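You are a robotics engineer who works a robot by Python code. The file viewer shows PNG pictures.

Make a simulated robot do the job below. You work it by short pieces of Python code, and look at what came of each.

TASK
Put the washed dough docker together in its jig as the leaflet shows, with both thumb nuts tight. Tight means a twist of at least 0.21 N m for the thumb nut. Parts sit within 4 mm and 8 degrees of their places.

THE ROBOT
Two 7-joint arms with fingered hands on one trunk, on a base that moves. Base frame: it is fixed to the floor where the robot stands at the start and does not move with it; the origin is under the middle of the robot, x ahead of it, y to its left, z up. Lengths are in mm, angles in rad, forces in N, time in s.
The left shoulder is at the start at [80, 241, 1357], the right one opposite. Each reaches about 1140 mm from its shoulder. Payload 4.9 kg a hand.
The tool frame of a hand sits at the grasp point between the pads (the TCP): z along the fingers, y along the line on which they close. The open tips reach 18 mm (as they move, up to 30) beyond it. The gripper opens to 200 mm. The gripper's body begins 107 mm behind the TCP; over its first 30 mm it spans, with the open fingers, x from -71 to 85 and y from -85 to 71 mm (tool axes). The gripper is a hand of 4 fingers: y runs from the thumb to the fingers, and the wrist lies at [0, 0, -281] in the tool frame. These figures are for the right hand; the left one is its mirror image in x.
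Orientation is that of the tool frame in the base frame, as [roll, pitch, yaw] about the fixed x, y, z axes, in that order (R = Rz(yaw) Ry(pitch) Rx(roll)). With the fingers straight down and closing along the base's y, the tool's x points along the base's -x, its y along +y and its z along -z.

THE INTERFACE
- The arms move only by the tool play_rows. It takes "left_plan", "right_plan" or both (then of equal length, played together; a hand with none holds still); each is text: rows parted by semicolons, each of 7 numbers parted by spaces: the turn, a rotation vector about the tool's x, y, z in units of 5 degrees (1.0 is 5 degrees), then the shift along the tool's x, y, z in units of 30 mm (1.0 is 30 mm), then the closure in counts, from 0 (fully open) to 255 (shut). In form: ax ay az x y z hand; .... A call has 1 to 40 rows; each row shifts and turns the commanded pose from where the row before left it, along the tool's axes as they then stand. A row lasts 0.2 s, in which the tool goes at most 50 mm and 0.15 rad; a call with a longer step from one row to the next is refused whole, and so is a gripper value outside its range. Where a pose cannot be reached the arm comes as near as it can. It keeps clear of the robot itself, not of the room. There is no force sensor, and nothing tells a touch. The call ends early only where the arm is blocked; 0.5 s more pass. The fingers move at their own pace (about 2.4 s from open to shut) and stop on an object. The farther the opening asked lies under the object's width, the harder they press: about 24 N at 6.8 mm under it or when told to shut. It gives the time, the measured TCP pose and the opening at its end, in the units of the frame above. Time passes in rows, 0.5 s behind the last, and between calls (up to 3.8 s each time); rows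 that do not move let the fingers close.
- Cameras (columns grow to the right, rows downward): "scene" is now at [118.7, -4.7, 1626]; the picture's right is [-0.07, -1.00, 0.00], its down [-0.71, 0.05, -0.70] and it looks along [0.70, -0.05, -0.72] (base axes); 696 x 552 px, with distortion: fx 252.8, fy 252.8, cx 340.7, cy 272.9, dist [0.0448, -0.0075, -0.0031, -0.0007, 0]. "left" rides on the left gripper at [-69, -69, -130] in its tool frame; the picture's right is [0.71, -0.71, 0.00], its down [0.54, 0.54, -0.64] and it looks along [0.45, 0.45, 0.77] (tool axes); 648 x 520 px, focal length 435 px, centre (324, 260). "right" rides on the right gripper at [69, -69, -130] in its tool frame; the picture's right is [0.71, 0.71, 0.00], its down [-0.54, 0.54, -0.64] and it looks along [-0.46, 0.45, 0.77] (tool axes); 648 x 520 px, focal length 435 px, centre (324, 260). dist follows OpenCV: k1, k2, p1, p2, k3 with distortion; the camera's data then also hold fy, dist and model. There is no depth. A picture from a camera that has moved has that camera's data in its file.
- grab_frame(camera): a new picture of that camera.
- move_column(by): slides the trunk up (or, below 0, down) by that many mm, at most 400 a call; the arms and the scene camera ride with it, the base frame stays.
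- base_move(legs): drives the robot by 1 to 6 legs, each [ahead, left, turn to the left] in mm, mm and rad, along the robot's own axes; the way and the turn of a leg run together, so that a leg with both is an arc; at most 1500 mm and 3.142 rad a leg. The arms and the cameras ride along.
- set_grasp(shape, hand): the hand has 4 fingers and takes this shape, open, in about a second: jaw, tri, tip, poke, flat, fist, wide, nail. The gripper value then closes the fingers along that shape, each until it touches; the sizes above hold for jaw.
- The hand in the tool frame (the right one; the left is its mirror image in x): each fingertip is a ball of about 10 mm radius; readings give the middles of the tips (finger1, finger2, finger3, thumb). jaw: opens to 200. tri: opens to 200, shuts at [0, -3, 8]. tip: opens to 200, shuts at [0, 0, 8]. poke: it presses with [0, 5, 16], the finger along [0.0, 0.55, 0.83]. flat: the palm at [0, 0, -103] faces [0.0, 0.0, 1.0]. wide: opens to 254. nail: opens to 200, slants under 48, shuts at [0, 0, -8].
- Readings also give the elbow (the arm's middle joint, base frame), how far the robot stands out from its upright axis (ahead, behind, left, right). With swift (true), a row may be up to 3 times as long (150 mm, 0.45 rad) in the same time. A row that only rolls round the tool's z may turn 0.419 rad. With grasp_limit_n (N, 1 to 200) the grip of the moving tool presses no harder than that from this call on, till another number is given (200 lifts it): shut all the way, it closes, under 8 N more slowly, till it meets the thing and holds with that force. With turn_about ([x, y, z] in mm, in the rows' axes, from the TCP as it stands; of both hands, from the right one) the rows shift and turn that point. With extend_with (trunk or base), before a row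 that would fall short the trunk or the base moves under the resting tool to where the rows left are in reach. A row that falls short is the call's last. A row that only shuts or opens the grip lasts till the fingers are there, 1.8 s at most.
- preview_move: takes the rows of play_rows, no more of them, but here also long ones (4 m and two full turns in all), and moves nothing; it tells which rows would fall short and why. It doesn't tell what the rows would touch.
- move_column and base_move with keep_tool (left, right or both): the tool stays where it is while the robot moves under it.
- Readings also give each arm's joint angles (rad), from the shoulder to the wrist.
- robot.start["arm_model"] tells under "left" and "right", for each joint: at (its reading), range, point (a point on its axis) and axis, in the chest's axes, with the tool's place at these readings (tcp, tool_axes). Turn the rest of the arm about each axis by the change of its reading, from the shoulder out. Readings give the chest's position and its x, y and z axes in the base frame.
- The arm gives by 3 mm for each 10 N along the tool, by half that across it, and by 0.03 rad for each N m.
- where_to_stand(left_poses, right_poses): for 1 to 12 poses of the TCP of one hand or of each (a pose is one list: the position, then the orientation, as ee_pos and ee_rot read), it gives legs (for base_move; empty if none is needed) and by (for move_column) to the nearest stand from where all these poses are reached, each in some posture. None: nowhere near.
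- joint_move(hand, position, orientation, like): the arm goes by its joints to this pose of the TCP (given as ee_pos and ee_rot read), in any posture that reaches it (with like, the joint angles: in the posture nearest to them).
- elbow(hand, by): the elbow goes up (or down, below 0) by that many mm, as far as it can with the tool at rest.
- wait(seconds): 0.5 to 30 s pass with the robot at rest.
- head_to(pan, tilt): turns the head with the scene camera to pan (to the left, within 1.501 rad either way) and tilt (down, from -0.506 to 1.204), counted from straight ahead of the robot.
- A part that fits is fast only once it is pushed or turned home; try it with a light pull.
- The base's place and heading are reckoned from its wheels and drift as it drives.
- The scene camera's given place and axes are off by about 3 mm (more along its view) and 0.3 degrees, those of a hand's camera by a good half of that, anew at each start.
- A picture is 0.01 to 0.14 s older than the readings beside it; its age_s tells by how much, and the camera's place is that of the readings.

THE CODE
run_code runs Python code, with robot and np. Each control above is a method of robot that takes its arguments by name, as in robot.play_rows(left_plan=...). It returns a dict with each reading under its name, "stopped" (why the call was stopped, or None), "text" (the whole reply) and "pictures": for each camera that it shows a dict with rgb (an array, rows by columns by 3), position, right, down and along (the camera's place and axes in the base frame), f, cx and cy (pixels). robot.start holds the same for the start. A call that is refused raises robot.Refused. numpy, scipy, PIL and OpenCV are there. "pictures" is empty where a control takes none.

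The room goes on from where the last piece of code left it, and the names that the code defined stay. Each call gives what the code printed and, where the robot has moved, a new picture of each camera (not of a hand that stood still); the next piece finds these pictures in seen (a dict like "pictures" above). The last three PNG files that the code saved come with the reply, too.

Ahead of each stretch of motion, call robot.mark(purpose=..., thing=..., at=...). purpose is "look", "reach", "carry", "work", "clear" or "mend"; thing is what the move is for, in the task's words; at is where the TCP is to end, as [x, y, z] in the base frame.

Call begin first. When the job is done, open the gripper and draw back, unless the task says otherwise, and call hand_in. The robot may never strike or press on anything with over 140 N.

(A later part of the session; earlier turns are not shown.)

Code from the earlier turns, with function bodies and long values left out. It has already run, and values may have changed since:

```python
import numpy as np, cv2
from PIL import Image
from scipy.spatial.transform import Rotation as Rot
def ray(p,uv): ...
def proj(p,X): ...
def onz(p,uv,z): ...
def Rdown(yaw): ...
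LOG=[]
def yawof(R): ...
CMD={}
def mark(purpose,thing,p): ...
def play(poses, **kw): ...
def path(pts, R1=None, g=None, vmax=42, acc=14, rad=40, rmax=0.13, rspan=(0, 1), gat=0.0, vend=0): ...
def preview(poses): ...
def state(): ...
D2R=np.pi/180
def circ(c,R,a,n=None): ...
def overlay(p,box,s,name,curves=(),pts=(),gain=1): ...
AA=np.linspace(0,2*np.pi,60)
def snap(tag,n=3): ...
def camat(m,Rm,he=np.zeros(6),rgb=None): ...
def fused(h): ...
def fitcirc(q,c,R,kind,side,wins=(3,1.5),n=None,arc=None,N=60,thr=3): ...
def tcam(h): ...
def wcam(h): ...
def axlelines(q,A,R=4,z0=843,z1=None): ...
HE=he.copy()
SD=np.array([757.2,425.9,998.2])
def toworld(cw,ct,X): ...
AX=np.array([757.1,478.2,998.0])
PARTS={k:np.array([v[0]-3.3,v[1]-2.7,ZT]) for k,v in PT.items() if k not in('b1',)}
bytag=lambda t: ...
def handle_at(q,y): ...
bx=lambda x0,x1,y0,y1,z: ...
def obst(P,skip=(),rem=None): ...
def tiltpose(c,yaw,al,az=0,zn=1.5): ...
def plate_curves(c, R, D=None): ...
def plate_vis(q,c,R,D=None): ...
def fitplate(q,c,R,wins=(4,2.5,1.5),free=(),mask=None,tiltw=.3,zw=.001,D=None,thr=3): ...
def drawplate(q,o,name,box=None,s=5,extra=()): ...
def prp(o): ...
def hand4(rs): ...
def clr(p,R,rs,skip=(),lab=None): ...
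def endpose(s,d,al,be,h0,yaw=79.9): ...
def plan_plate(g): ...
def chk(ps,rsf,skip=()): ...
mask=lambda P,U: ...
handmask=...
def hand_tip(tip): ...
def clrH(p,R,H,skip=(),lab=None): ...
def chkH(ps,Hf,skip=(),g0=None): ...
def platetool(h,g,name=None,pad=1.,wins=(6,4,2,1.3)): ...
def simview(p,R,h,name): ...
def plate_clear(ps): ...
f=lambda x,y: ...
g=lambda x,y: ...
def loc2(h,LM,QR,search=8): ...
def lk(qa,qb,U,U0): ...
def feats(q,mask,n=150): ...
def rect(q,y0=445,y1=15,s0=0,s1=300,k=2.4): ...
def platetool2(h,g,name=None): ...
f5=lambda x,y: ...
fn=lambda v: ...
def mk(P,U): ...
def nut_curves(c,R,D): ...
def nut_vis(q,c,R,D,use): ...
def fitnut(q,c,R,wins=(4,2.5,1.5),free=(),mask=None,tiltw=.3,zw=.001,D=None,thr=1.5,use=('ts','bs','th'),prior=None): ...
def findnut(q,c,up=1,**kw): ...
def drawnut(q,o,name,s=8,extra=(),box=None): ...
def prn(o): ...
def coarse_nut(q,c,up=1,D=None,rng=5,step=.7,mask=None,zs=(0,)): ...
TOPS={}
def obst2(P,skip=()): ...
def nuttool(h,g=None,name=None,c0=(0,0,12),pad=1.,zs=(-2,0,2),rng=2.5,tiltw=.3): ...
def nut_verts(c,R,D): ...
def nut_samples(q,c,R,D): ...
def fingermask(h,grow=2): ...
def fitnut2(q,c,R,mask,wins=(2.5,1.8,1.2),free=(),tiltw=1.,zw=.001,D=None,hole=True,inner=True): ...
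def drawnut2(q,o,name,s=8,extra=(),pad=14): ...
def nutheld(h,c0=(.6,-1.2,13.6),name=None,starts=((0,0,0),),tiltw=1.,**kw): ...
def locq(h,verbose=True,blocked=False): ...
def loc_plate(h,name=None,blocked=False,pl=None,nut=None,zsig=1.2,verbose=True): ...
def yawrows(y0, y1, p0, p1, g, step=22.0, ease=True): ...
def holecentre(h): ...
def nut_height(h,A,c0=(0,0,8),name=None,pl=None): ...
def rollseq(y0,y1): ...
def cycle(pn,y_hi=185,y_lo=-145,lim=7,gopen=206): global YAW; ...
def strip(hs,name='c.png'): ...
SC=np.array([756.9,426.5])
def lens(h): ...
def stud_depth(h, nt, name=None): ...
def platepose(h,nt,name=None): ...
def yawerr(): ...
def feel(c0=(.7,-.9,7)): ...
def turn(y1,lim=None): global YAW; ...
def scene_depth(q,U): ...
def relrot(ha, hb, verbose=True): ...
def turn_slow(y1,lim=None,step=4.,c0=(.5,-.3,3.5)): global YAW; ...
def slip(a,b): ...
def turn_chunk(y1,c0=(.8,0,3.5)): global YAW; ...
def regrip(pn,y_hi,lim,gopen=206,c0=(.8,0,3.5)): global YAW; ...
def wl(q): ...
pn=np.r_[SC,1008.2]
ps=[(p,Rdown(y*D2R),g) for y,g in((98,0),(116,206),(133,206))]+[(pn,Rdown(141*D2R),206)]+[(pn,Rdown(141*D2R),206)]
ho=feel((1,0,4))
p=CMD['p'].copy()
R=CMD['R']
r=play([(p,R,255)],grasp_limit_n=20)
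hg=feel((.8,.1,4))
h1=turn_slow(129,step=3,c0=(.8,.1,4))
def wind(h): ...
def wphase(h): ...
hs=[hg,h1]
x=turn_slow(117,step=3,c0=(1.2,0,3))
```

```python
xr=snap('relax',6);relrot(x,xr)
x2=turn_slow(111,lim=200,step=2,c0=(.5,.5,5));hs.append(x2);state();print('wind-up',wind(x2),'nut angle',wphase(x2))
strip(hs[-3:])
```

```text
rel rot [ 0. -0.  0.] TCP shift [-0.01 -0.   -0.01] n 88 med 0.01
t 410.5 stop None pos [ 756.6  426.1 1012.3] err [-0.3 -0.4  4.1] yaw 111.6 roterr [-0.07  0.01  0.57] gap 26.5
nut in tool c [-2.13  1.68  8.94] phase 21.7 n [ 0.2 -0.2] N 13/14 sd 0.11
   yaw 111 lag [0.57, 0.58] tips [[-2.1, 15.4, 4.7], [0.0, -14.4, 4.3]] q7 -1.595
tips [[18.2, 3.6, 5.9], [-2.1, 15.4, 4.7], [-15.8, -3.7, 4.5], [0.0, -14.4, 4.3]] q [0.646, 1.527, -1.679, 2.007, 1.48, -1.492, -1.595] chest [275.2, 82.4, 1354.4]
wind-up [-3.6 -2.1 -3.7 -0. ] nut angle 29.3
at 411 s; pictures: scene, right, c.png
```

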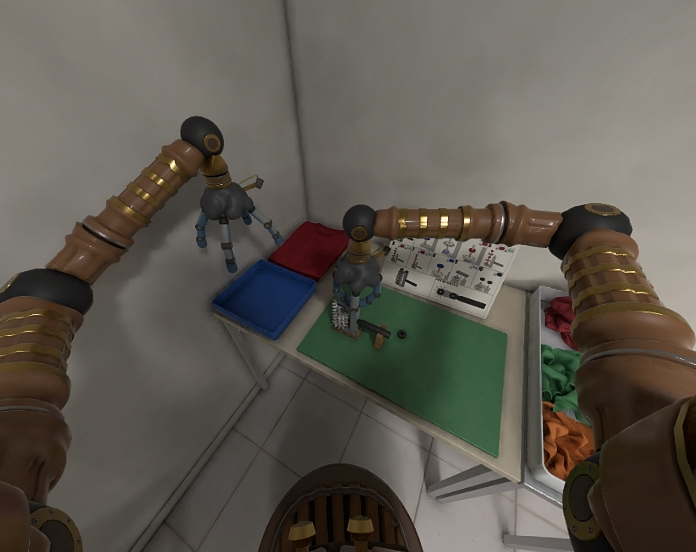

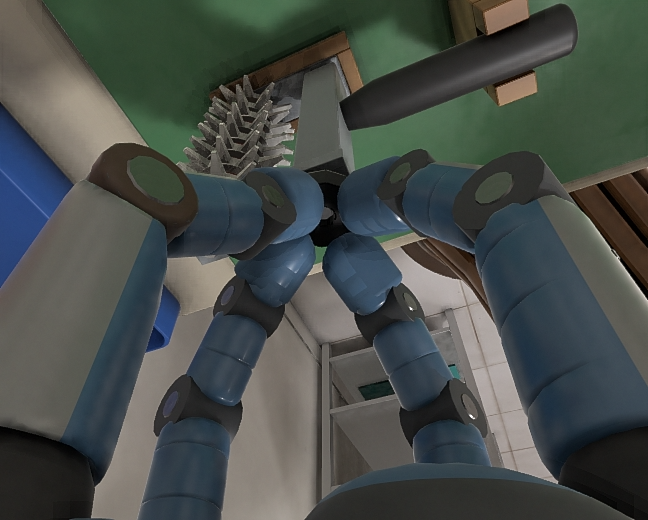

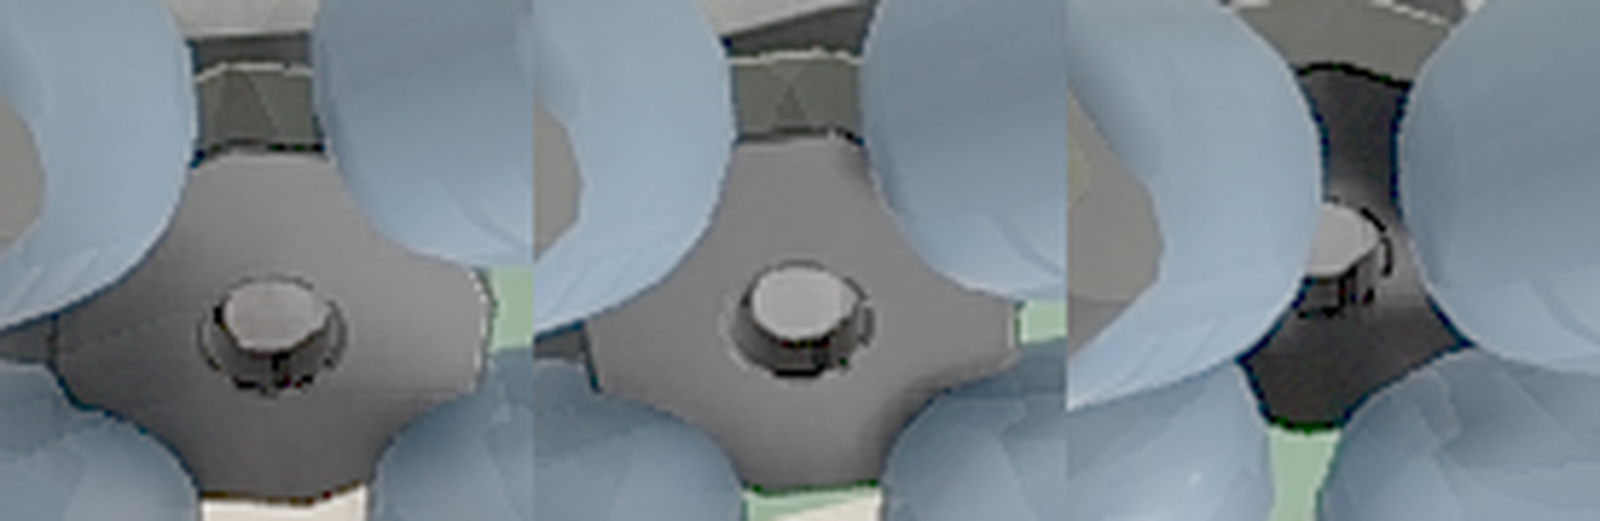

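```python
xr=snap('relax2',6);relrot(x2,xr)
p=CMD['p'].copy();R=CMD['R']
r=play([(p,R,200)],grasp_limit_n=12);state();ho2=feel((1,0,4));relrot(xr,ho2);print('nut angle',wphase(ho2),'before',wphase(ho));stud_depth(ho2,ho2['nt']);platepose(ho2,ho2['nt'])
strip([ho,ho2])
print([ (round(x['r']['time'],1),round(float(np.degrees(Rot.from_matrix(x['Rm']@x['R'].T).as_rotvec()[2])),2)) for x in LOG[-32:]])
```

```text
rel rot [0.   0.01 0.  ] TCP shift [ 0.09  0.03 -0.05] n 70 med 0.08
t 411.7 stop None pos [ 756.9  426.8 1007.3] err [ 0.   0.3 -0.9] yaw 110.8 roterr [-0.23 -0.05 -0.18] gap 43.0
tips [[31.1, -0.1, 9.6], [-0.7, 31.6, 7.3], [-31.7, 1.1, 8.3], [-0.2, -32.1, 8.2]] q [0.646, 1.522, -1.688, 2.009, 1.473, -1.489, -1.581] chest [276.5, 82.2, 1354.6]
nut in tool c [ 1.51 -0.03  2.82] phase 16.9 n [-0.1  1.3] N 142/165 sd 0.24
   yaw 111 lag [-0.18, -0.13] tips [[-0.7, 31.6, 7.3], [-0.2, -32.1, 8.2]] q7 -1.581
   rel rot [ 0.17  0.37 -0.93] TCP shift [  0.09   2.58 -15.95] n 33 med 0.24
nut angle 4.1 before 4.3
stud edge 0.60 bore far edge 4.45 -> depth 3.49
plate c [755.3  455.73 983.17] dir -91.5 n [-0.4  0.7] N 20/25 sd 0.16
[(317.1, -0.2), (318.1, -0.2), (321.5, -0.32), (323.5, -0.32), (326.9, 0.19), (328.4, -0.04), (332.3, -0.02), (342.1, -0.19), (352.1, -0.25), (361.8, -0.36), (368.3, -0.61), (369.8, -0.32), (371.3, -0.03), (373.4, 0.09), (374.9, 0.22), (376.3, -0.27), (377.7, -0.06), (383.0, -0.28), (384.4, -0.02), (385.9, -0.23), (387.2, -0.09), (393.5, -0.33), (395.7, 0.17), (397.2, 0.06), (398.5, -0.21), (400.0, -0.32), (402.4, 0.24), (406.8, 0.13), (407.9, 0.21), (409.6, 0.64), (410.5, 0.57), (411.7, -0.18)]
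at 412 s; pictures: scene, right, c.png
```

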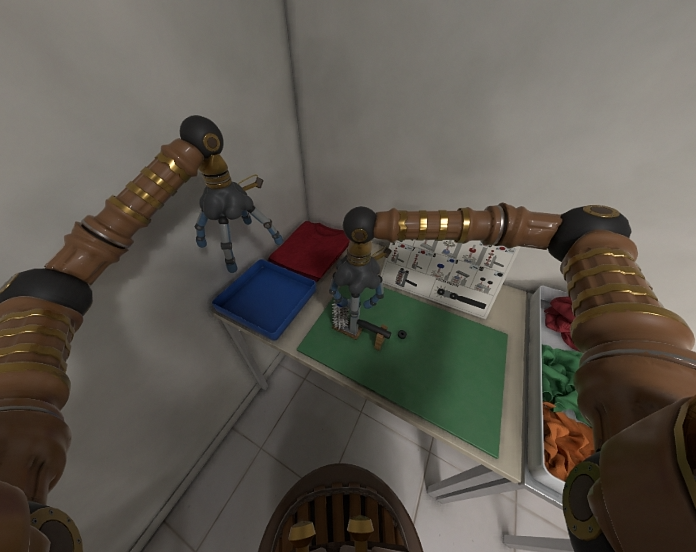

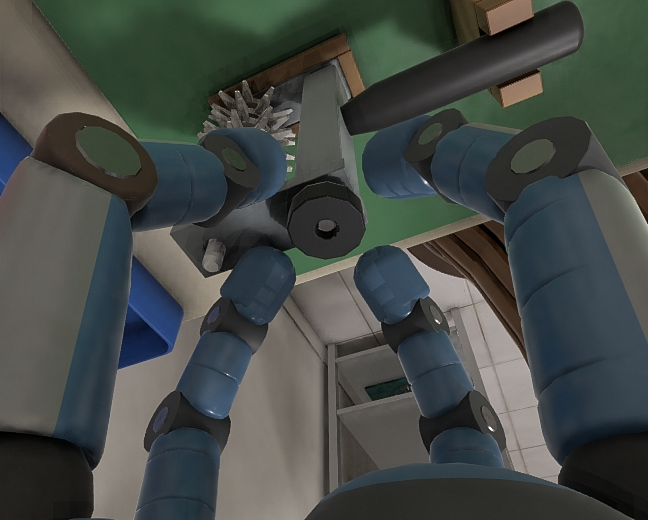

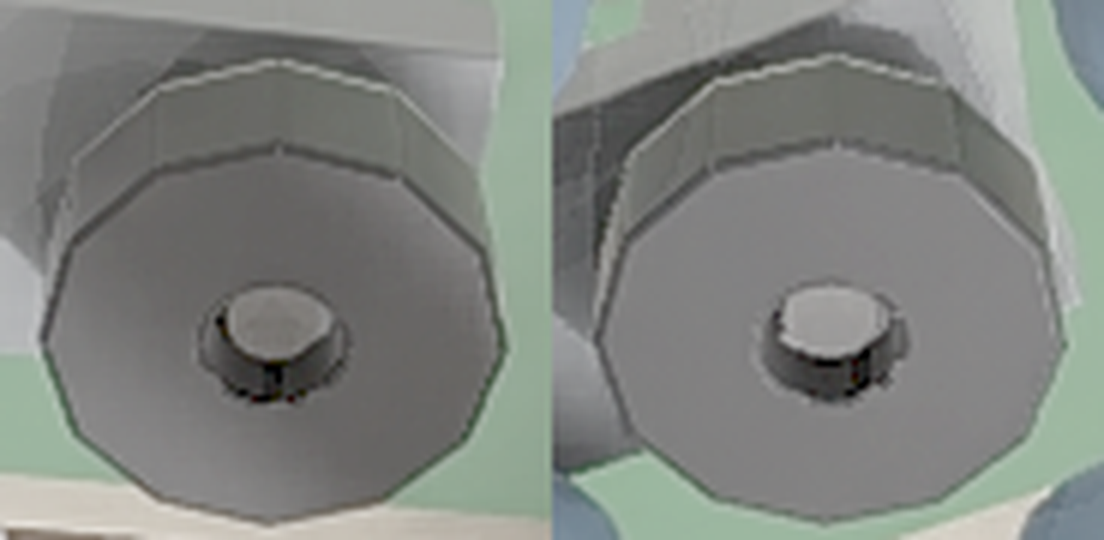

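```python
TOPS['nut1']=(SD,1001.8)
c=PARTS['k1'];print([(y,clr((c[0],c[1],855),Rdown(y*D2R),(29,)*4,('k1',))) for y in(85,90,94,97,100,105,110)])
R=Rdown(97*D2R);p=CMD['p'].copy()
ps=path([(p[0],p[1],1040),(c[0]-8,c[1]+35,1010),(c[0],c[1],935),(c[0],c[1],880)],R,g=205,rad=35,vmax=38,acc=11,rspan=(.15,.7))
best=(999,);p0=p
for i,(pp,RR,g) in enumerate(ps):
    for t in(.33,.67,1):
        x=clr(p0+(pp-p0)*t,RR,(30.5,)*4,('k1',) if i>1 else('k1','nut1','endplate'))
        if x[0]<best[0]:best=x+(i,)
    p0=pp
txt=preview(ps).split('\n')[0];print(len(ps),best,txt,[x[0].round().tolist() for x in ps[:5]])
if best[0]>4 and txt.startswith('every'):
    mark('reach','second thumb nut',(c[0],c[1],856))
    r=play(ps);state();h=snap('hov k1',6);q=wcam(h)
    b=coarse_nut(q,c,mask=handmask(h),rng=4,step=.6);on=fitnut2(q,b[1],b[2],fingermask(h),tiltw=100,zw=30);print(prn(on));on2=fitnut2(q,on['c'],on['R'],fingermask(h),tiltw=100);print(prn(on2));drawnut2(q,on,'a.png')
```

```text
[(85, (7.8, 'handle')), (90, (13.2, 'handle')), (94, (17.6, 'handle')), (97, (16.5, 'cradle')), (100, (13.3, 'cradle')), (105, (7.9, 'cradle')), (110, (2.5, 'cradle'))]
11 (9.3, 'nut1', 3) every row is in reach [[757.0, 426.0, 1016.0], [759.0, 423.0, 1032.0], [770.0, 398.0, 1033.0], [785.0, 365.0, 1025.0], [800.0, 333.0, 1017.0]]
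t 414.2 stop None pos [820.3 270.  877.8] err [-0.4 -1.1 -2.2] yaw 97.0 roterr [-0.06  0.03  0.01] gap 38.3
tips [[28.1, 0.4, 9.7], [0.2, 29.5, 8.4], [-30.0, -0.2, 7.8], [0.3, -29.7, 8.0]] q [1.009, 1.393, -1.922, 2.058, 1.237, -1.353, -1.593] chest [275.2, 81.4, 1356.9]
c [822.   270.04 850.3 ] phase 7.5 n [-0. -0.] N 99/119 sd 0.22
c [821.43 270.38 849.03] phase 8.0 n [-0.  0.] N 95/120 sd 0.20
at 414 s; pictures: scene, right, a.png
```

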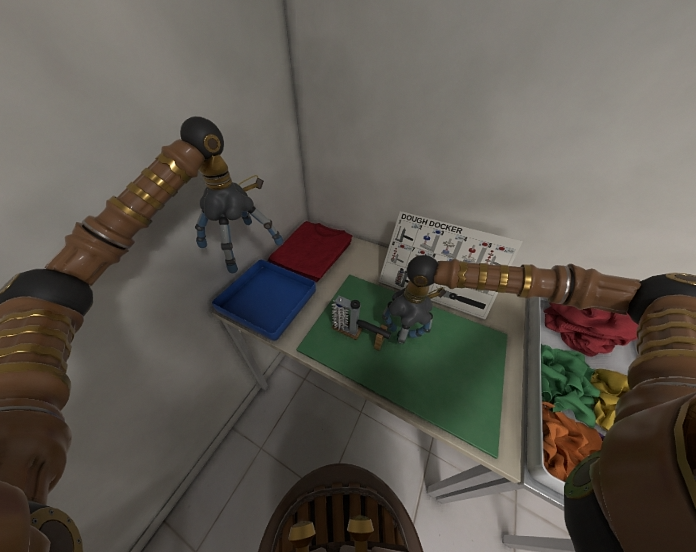

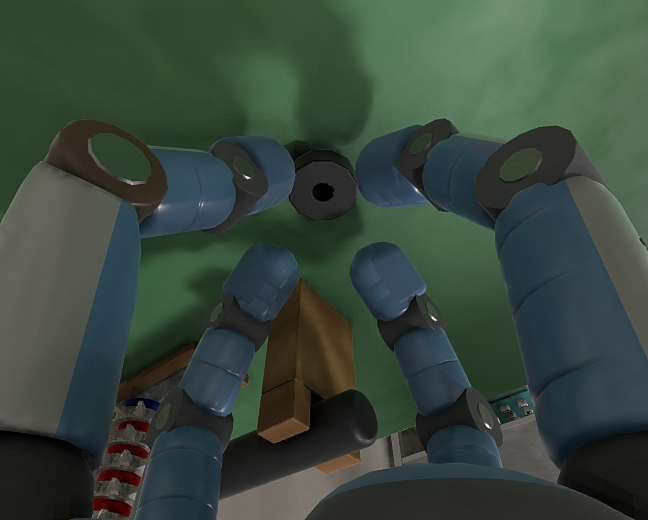

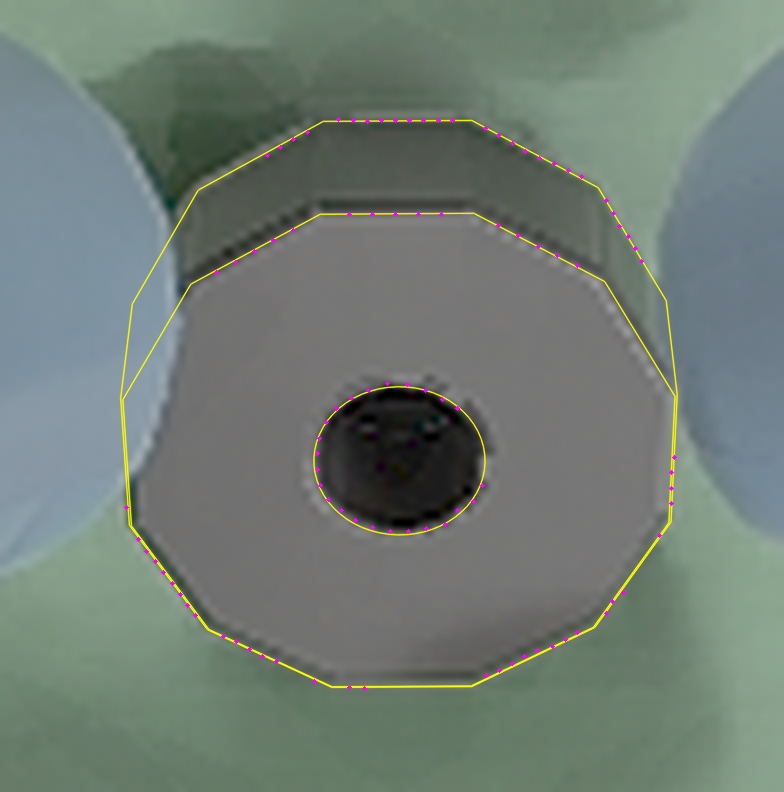

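```python
m,Rm=fused(h);R=CMD['R'];tg=(on['c']+on2['c'])/2-(m-CMD['p'])*.8-R@np.array([.6,0,0]);tg[2]=856.4;print(tg)
r=play(path([tg],R,vmax=11,acc=5)+[(tg,R,255)],grasp_limit_n=6);state();h=snap('shut k1',6);nt=nutheld(h,(.8,0,4.8),'a.png',starts=((0,0,0),(0,0,2),(0,0,-1.5)))
rr=np.hypot(h['tips'][:,0],h['tips'][:,1]);print(rr)
if 18<rr.mean()<25 and nt['c'][2]<9:
    mark('carry','second thumb nut',(757,478,1014))
    r=play([(tg+[0,0,z],R,255) for z in(4,11,19)]);state();h=snap('lift k1',6);nt=nutheld(h,nt['c'],'b.png',starts=((0,0,0),(0,0,2),(0,0,4)))
```

```text
[821.86 271.02 856.4 ]
t 416.4 stop None pos [821.2 269.7 856.1] err [-0.7 -1.3 -0.3] yaw 96.7 roterr [-0.    0.03 -0.33] gap 25.7
tips [[21.6, -0.4, 8.2], [0.8, 22.4, 8.0], [-22.6, -0.1, 7.9], [-0.1, -23.7, 8.4]] q [1.005, 1.363, -1.951, 2.028, 1.204, -1.333, -1.595] chest [275.2, 81.5, 1356.9]
nut in tool c [-0.08  0.37  4.98] phase 26.7 n [-0.6 -2.5] N 64/70 sd 0.21
[21.6  22.41 22.6  23.7 ]
t 417.4 stop None pos [821.1 270.5 873.9] err [-0.7 -0.5 -1.5] yaw 96.7 roterr [-0.    0.03 -0.33] gap 25.7
tips [[21.6, -0.4, 8.2], [0.8, 22.4, 8.0], [-22.6, -0.1, 7.9], [0.5, -22.1, 8.6]] q [1.007, 1.393, -1.93, 2.053, 1.237, -1.342, -1.587] chest [275.1, 81.6, 1356.5]
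nut in tool c [-0.35  0.55  5.36] phase 22.6 n [-3.6 -3.2] N 65/71 sd 0.22
at 417 s; pictures: scene, right, a.png, b.png
```

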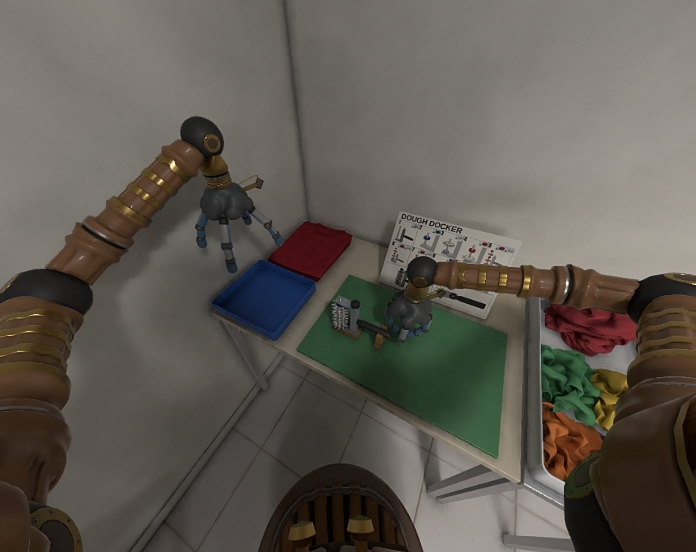

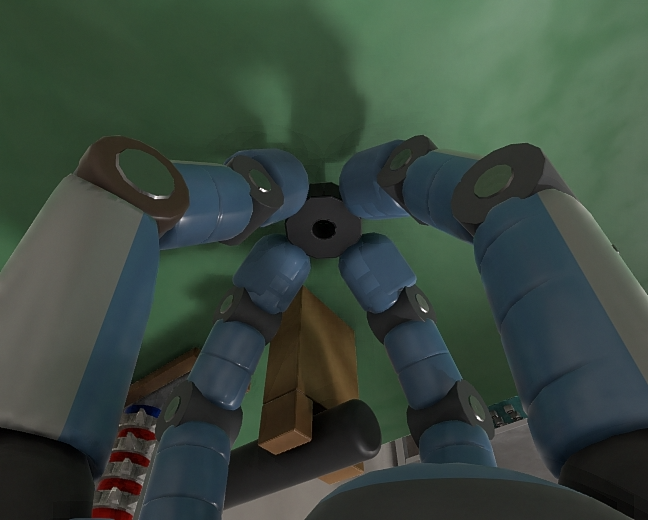

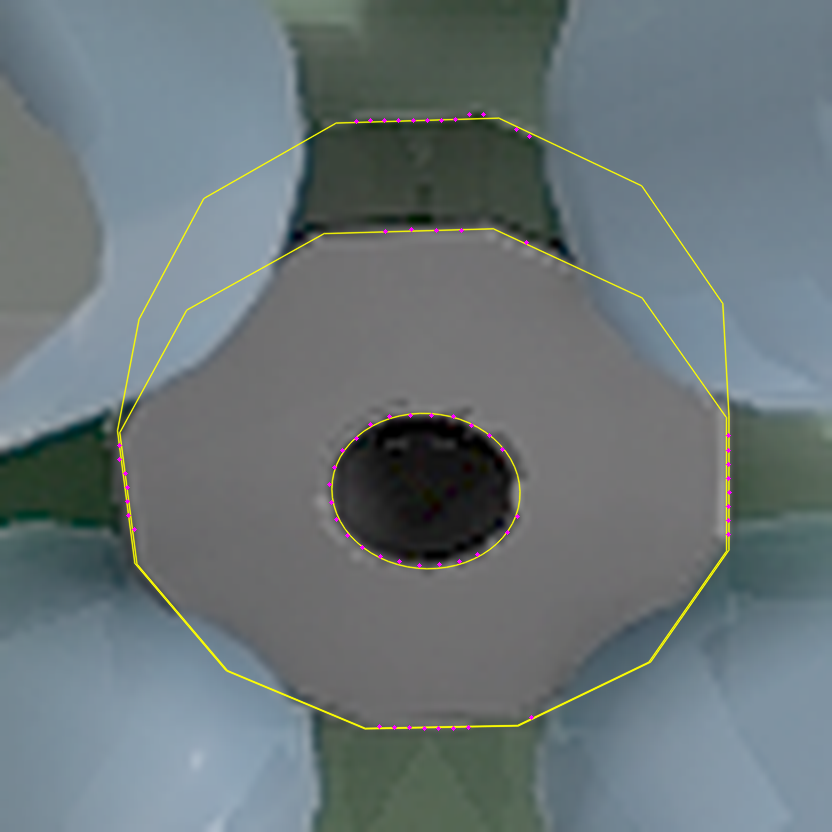

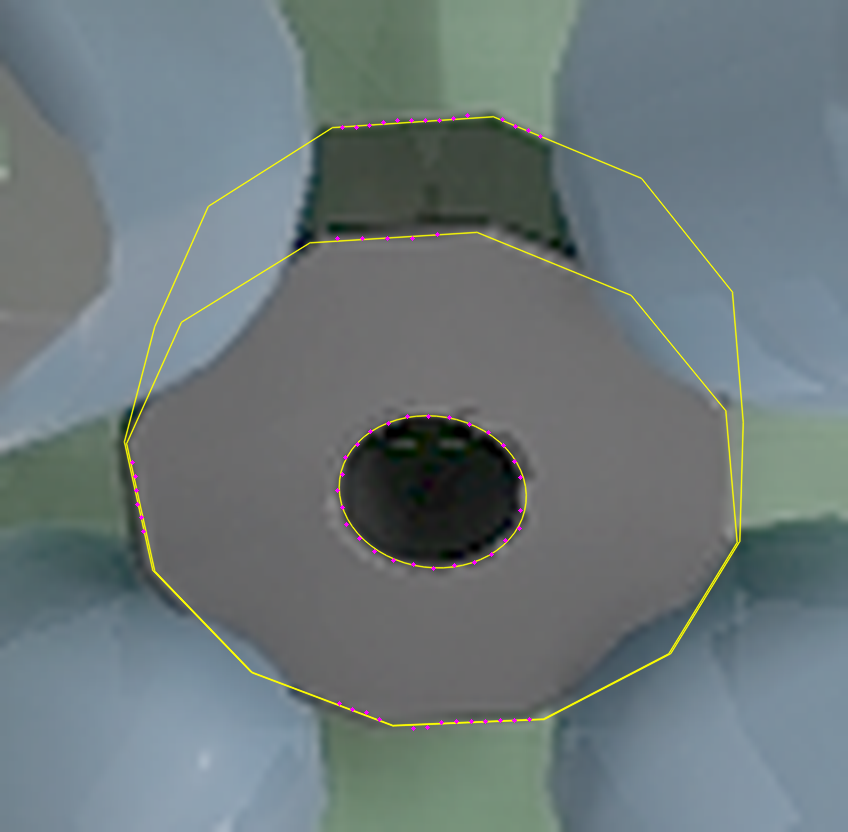

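```python
nt=nutheld(h,(.2,.2,4.8),tiltw=100);nutheld(bytag('shut k1'),(.2,.2,4.8),tiltw=100)
NH=15.
def simview2(p,R,h,name):
    q=camat(np.array(p,float),R,HE,h['rgb'])
    ex=axlelines(q,AX,z0=986)+[proj(q,x[1]) for x in plate_curves(np.array([757.2,452,986.3]),Rot.from_euler('z',-91*D2R).as_matrix()) if 'hole' not in x[0]]+[proj(q,circ(SD*[1,1,0]+[0,0,z],15,AA)) for z in(1001.5,991.5)]
    for z in(978,850): ex.append(proj(q,[(745.7,414.5,z),(768,414.5,z),(768,437,z),(745.7,437,z),(745.7,414.5,z)]))
    ex.append(proj(q,[(733,403,842),(781,403,842),(781,503,842),(733,503,842),(733,403,842)]))
    overlay(q,(200,10,520,280),3,name,ex,gain=1.5)
RN=Rdown(135*D2R)
simview2(AX+[0,0,20+22],RN,h,'a.png');simview2(AX+[0,0,20+5],RN,h,'b.png')
# axle tip relative to the first nut, in the open-hand views
for x,uv in((ho,(189,212)),(ho2,(210,264)),(bytag('open2'),(241,287))):
    qq=wcam(x);n1=toworld(qq,tcam(x),x['nt']['c']);o_,d_=ray(qq,proj(tcam(x),x['nt']['c']));n1=o_+d_*(1002.-o_[2])/d_[2]
    c0=onz(qq,np.array(uv,float),998.5);cs,Rs,sd,N,E=fitcirc(qq,c0,3.15,None,-1,wins=(1.6,1.),N=48,thr=1.)
    print('nut1',n1.round(2),'axle',c0.round(2),cs.round(2),round(Rs,2),N,'diff',(cs-n1).round(2),'fused-cmd',(fused(x)[0]-x['cmd'][0]).round(2))
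```

```text
nut in tool c [-0.26  0.13  4.79] phase 25.9 n [ 0. -0.] N 66/74 sd 0.25
nut in tool c [-0.19  0.56  5.34] phase 25.8 n [ 0. -0.] N 62/73 sd 0.26
nut1 [ 756.74  425.32 1002.  ] axle [756.49 477.58 998.5 ] [756.4  477.98 998.5 ] 2.97 44 diff [-0.34 52.66 -3.5 ] fused-cmd [ 0.58 -0.39 -0.49]
nut1 [ 755.61  425.78 1002.  ] axle [756.82 478.46 998.5 ] [757.1 478.5 998.5] 3.35 23 diff [ 1.49 52.73 -3.5 ] fused-cmd [-0.05 -0.09 -0.66]
nut1 [ 756.85  425.39 1002.  ] axle [757.87 477.08 998.5 ] [758.38 476.87 998.5 ] 3.52 31 diff [ 1.53 51.48 -3.5 ] fused-cmd [ 0.17 -0.28 -0.25]
at 417 s; pictures: a.png, b.png
```

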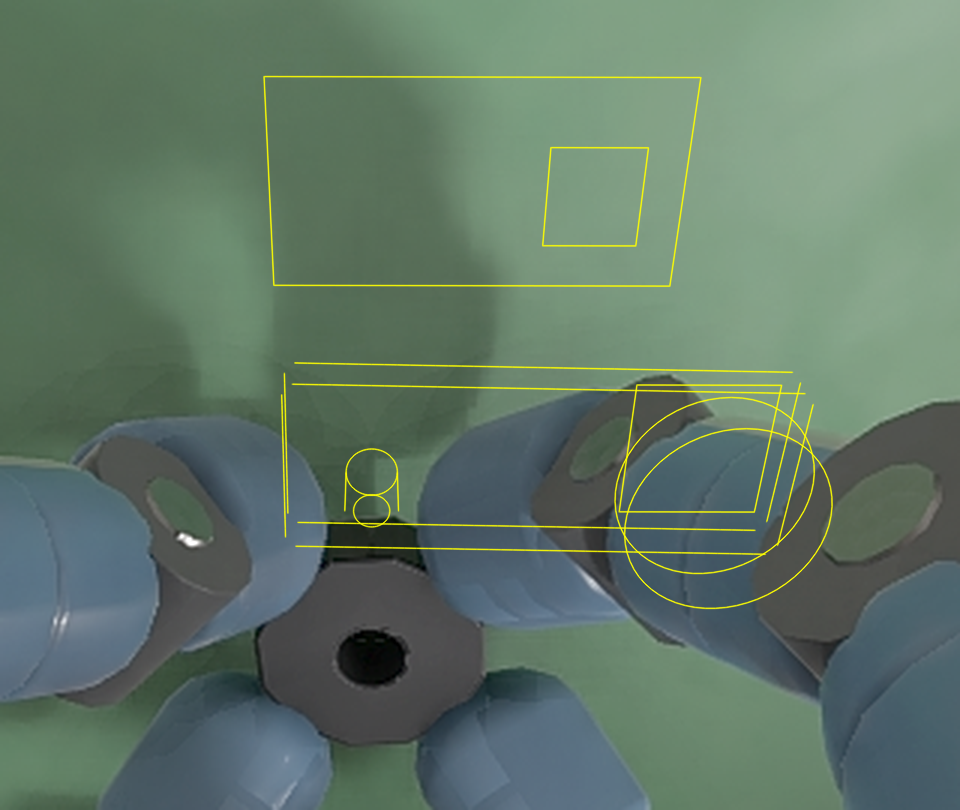

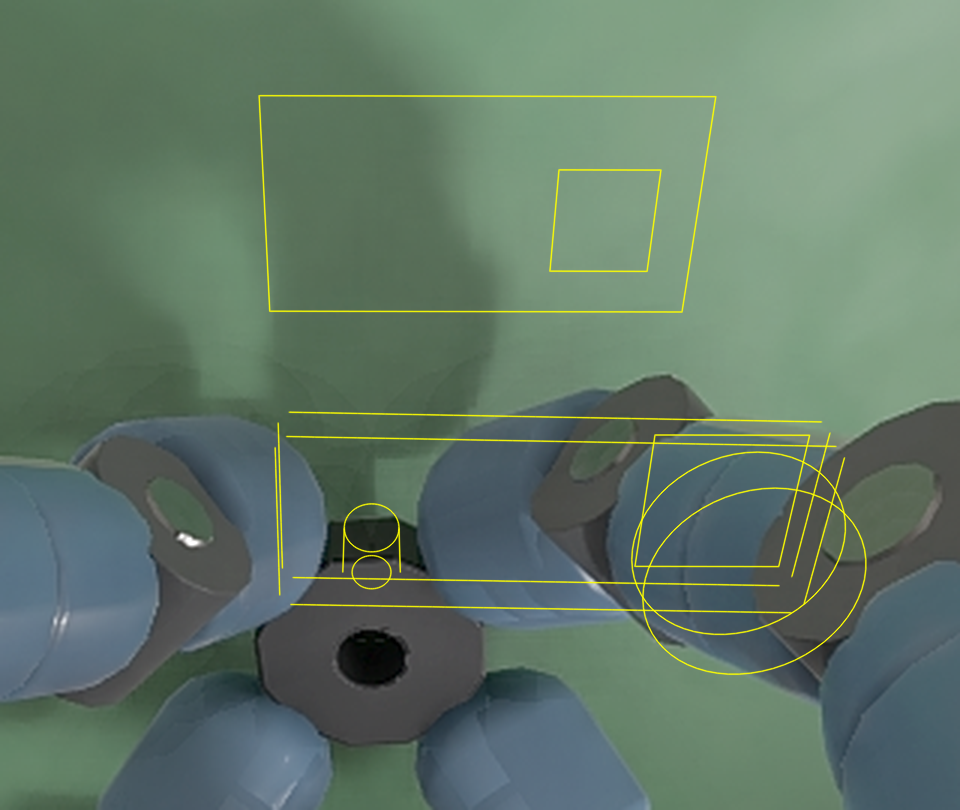

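```python
k1=PARTS.pop('k1');AC=np.array([756.8,478.6]);p=CMD['p'].copy()
tg=np.r_[AC,1047.]
ps=path([(p[0]+2,p[1]+3,975),(805,345,1050),(765,455,1054),tg],RN,rad=45,vmax=38,acc=10,rspan=(.35,.95))
best=(999,);p0=p
for i,(pp,RR,g) in enumerate(ps):
    for t in(.33,.67,1):
        x=clr(p0+(pp-p0)*t,RR,(22.5,)*4)
        if x[0]<best[0]:best=x+(i,)
    p0=pp
txt=preview(ps).split('\n')[0];print(len(ps),best,txt)
if best[0]>8 and txt.startswith('every'):
    r=play(ps);YAW=135.;state();h=snap('high axle',8);nt=nutheld(h,nt['c'],tiltw=100);q=wcam(h)
    overlay(q,(270,100,390,270),6,'a.png',axlelines(q,AX,z0=986.5),gain=1.7)
```

```text
13 (20.0, 'cradle', 0) every row is in reach
t 420.5 stop None pos [ 756.6  479.2 1045.2] err [-0.2  0.6 -1.8] yaw 134.9 roterr [-0.27  0.19 -0.12] gap 25.7
tips [[21.6, -0.4, 8.2], [-1.5, 21.9, 8.3], [-22.6, -0.1, 7.9], [0.5, -23.1, 8.2]] q [0.532, 1.564, -1.63, 1.894, 1.545, -1.52, -2.007] chest [276.4, 82.5, 1358.8]
nut in tool c [-0.04 -0.21  4.19] phase 26.7 n [-0.  0.] N 70/76 sd 0.20
at 420 s; pictures: scene, right, a.png
```

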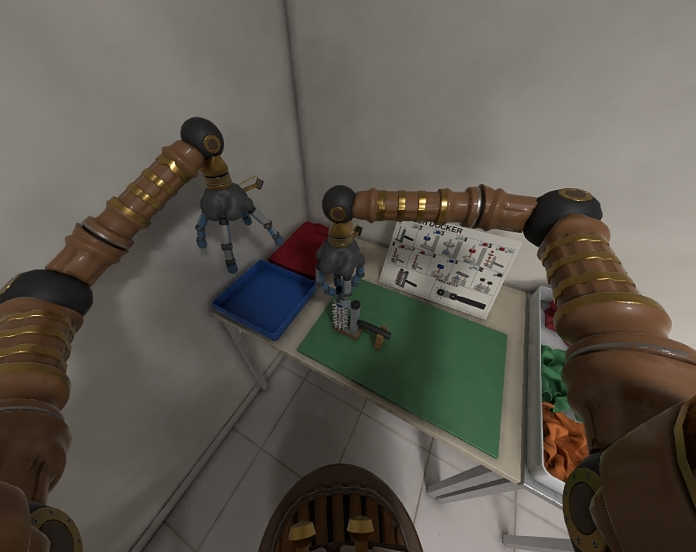

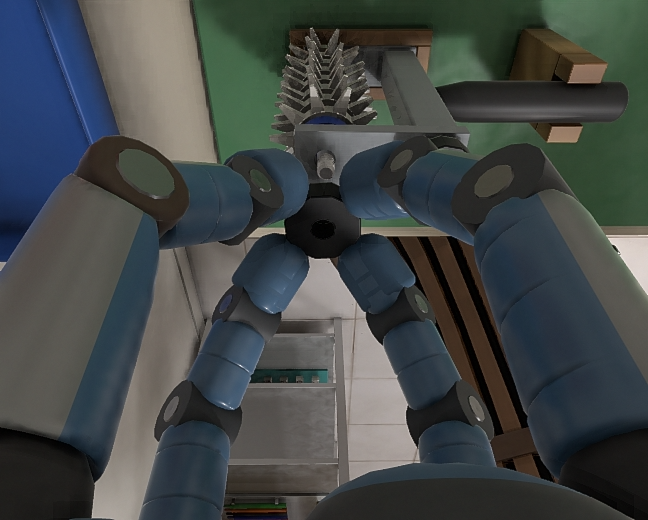

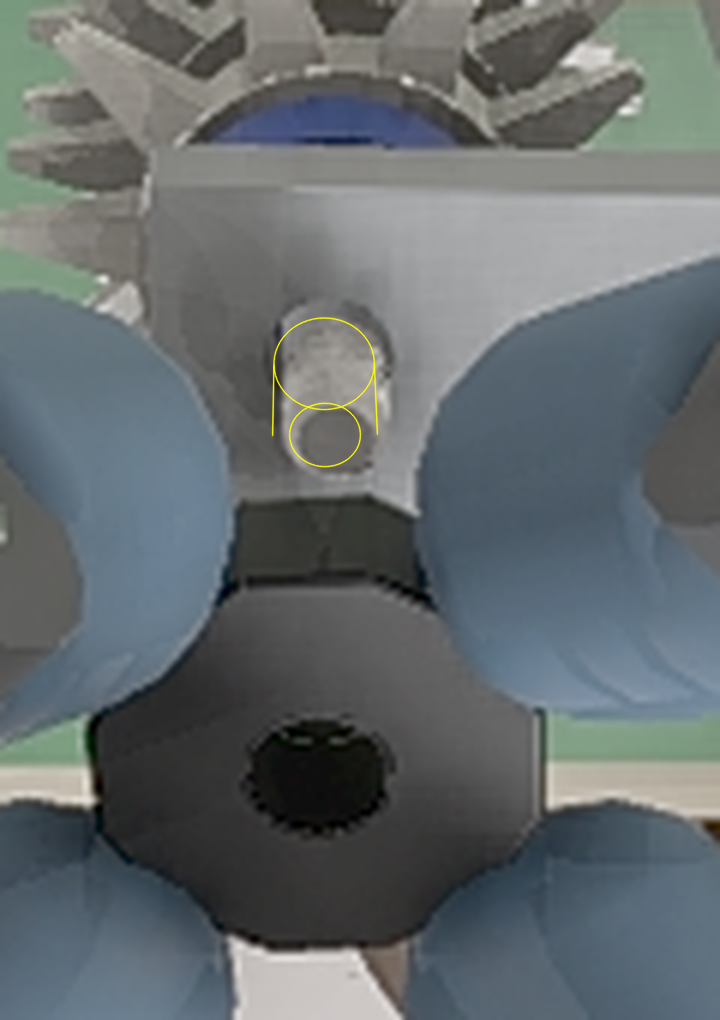

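```python
c0=onz(q,np.array([325.3,173.]),998.3);cs,Rs,sd,N,E=fitcirc(q,c0,3.15,None,-1,wins=(1.3,.9),N=48,thr=1.);m,Rm=fused(h)
nc=np.array([-.15,0,4.6]);bot=m+Rm@(nc+[0,0,NH]);print('axle',c0.round(2),cs.round(2),round(Rs,2),N,'nut bottom',bot.round(2),'fused-cmd',(m-CMD['p']).round(2))
A2=(c0+cs)/2;d=A2-bot;print(d)
QA=dict(q);f6=lambda x,y:np.array([270+x/6-.5,100+y/6-.5])
LA=[(onz(QA,f6(155,188),986.6),(0,0,1)),(onz(QA,f6(334,305),986.6),(0,0,1)),(onz(QA,f6(62,25),965),(0,0,1)),(onz(QA,f6(637,75),965),(0,0,1)),(onz(QA,f6(215,143),975),(0,0,1)),(onz(QA,f6(465,145),975),(0,0,1)),
    (onz(QA,np.array([469.,131]),982),(0,0,1)),(onz(QA,np.array([431.,30]),840),(0,0,1)),(onz(QA,np.array([290.,31]),840),(0,0,1)),(onz(QA,np.array([606.,63]),915),(0,0,1)),(onz(QA,np.array([546.,141]),915),(0,0,1))]
if np.hypot(*d[:2])<2.5:
    p=CMD['p']+[d[0],d[1],0];p[2]+=d[2]+4.5
    r=play(path([p],vmax=12,acc=5));h=snap('over axle2',8);nt=nutheld(h,nt['c'],tiltw=100);cw=loc2(h,LA,QA);qt=tcam(h)
    print('axle-bot',(A2-toworld(cw,qt,nc+[0,0,NH])).round(2))
    overlay(cw,(270,100,390,270),6,'a.png',axlelines(cw,A2,z0=986.5),gain=1.7)
```

```text
axle [756.73 477.42 998.3 ] [756.77 477.27 998.3 ] 2.89 44 nut bottom [ 756.69  478.64 1026.73] fused-cmd [ 0.07  0.06 -0.67]
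[  0.06  -1.29 -28.43]
t 421.8 stop None pos [ 756.9  478.2 1021.7] err [ 0.1  0.9 -1.4] yaw 134.8 roterr [-0.27  0.19 -0.23] gap 25.7
nut in tool c [-0.17  0.49  5.17] phase 25.4 n [-0.  0.] N 64/74 sd 0.26
[772. 491. 987.] [ 0.66 -3.48] 0.71
[762. 477. 987.] [ 5.65 -1.27] 0.69
[776. 499. 965.] [-0.79 -0.97] 0.71
[772. 452. 965.] [0.5  0.27] 0.76
[771. 487. 975.] [-1.01  0.14] 0.98
[770. 467. 975.] [ 0.57 -0.35] 0.96
[769. 410. 982.] None 0
[781. 402. 840.] [-0.02 -0.45] 0.98
[781. 501. 840.] [ 0.39 -0.36] 0.96
[780. 317. 915.] [ 0.17 -0.54] 0.99
[733. 335. 915.] [ 0.39 -0.58] 0.99
loc [0.14 0.03 0.06] [-0.    0.05 -0.06] [ 1.26 -0.33 -0.33  0.12  0.17  0.01 -0.25  0.09  0.09 -0.04 -0.14  0.08]
axle-bot [ 0.08 -0.43 -4.24]
at 422 s; pictures: scene, right, a.png
```

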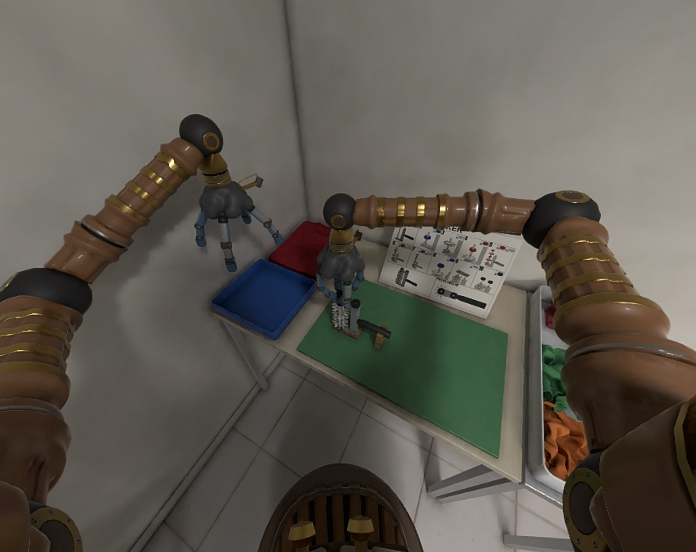

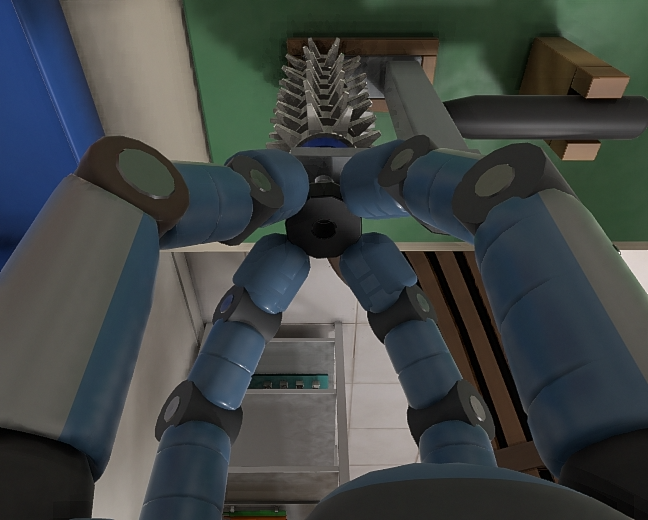

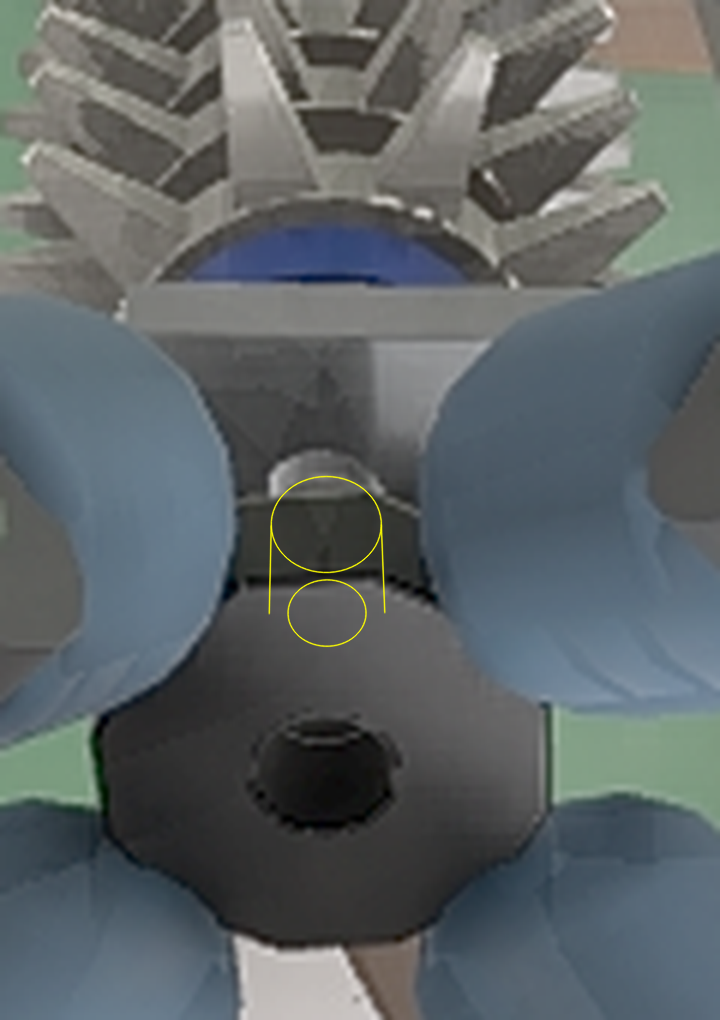

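```python
h=snap('pre2',4)
Image.fromarray(np.clip(255*(h['rgb']/255.)**(1/1.6),0,255).astype(np.uint8)).resize((1296,1040),Image.LANCZOS).save('a.png')
```

```text
at 422 s; pictures: a.png
```

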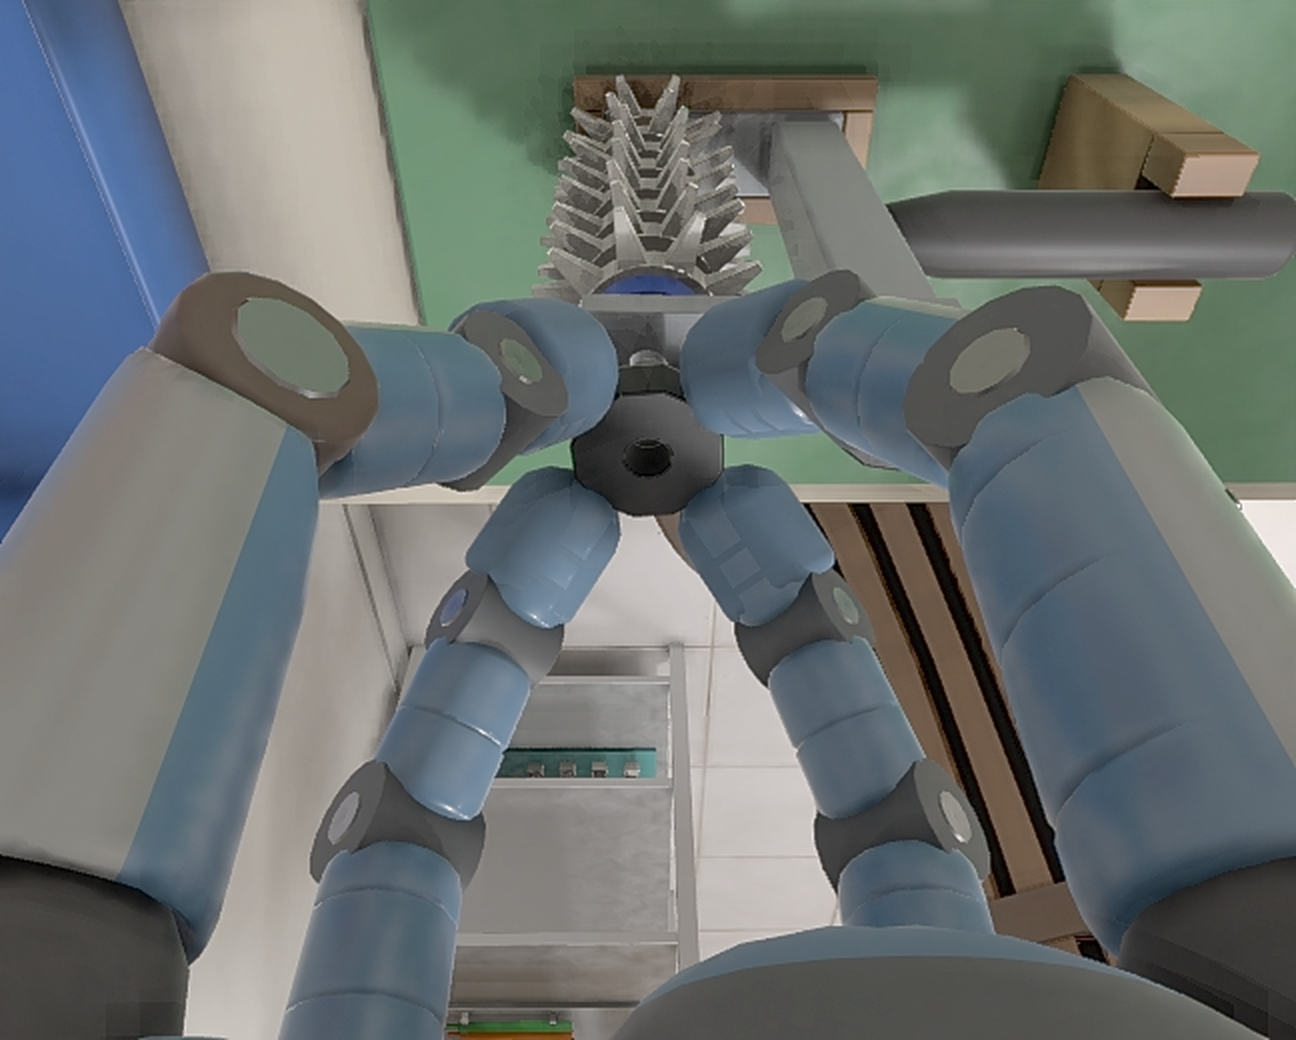

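```python
for z in (1016,1014,1012,1010,1008.2):
    print(z,[ (y,clr([757.1,478.2,z-1.4],Rdown(y*D2R),(22,)*4,skip=('axle',))) for y in (135,120,110,100,90)], [clr([757.1,478.2,z-1.4],Rdown(90*D2R),(r,)*4,skip=('axle',)) for r in (27,29)])
R=CMD['R'];p0=CMD['p'].copy()
ps=[(np.array([756.86,477.35,z]),R,255) for z in (1021.6,1019.8,1018.2,1016.8,1015.6)]
r=play(ps)
h=feel((-.15,.2,4.8));strip([h])
Image.fromarray(np.clip(255*(h['rgb']/255.)**(1/1.6),0,255).astype(np.uint8)[100:330,200:480]).resize((1120,920),Image.LANCZOS).save('a.png')
```

```text
1016 [(135, (8.6, 'endplate')), (120, (7.9, 'nut1')), (110, (5.0, 'nut1')), (100, (3.2, 'nut1')), (90, (2.6, 'nut1'))] [(-0.5, 'nut1'), (-1.6, 'nut1')]
1014 [(135, (6.6, 'endplate')), (120, (6.6, 'endplate')), (110, (3.6, 'nut1')), (100, (1.6, 'nut1')), (90, (1.0, 'nut1'))] [(-2.0, 'nut1'), (-3.3, 'nut1')]
1012 [(135, (4.6, 'endplate')), (120, (4.6, 'endplate')), (110, (2.4, 'nut1')), (100, (0.3, 'nut1')), (90, (-0.5, 'nut1'))] [(-3.2, 'nut1'), (-4.7, 'nut1')]
1010 [(135, (2.6, 'endplate')), (120, (2.6, 'endplate')), (110, (1.0, 'nut1')), (100, (-1.2, 'nut1')), (90, (-1.8, 'nut1'))] [(-4.9, 'nut1'), (-5.8, 'nut1')]
1008.2 [(135, (0.8, 'endplate')), (120, (0.8, 'endplate')), (110, (-0.2, 'nut1')), (100, (-2.6, 'nut1')), (90, (-3.4, 'nut1'))] [(-6.3, 'nut1'), (-7.3, 'nut1')]
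t 423.1 stop None pos [ 757.6  479.  1014.2] err [ 0.7  1.6 -1.4] yaw 134.8 roterr [-0.27  0.19 -0.23] gap 25.3
nut in tool c [0.04 0.17 4.67] phase 25.2 n [0.3 2.2] N 61/73 sd 0.24
   yaw 135.0 lag [-0.23, -0.25] tips [[-0.3, 21.5, 9.3], [-0.1, -22.6, 8.1]] q7 -2.009
at 423 s; pictures: scene, right, c.png, a.png
```

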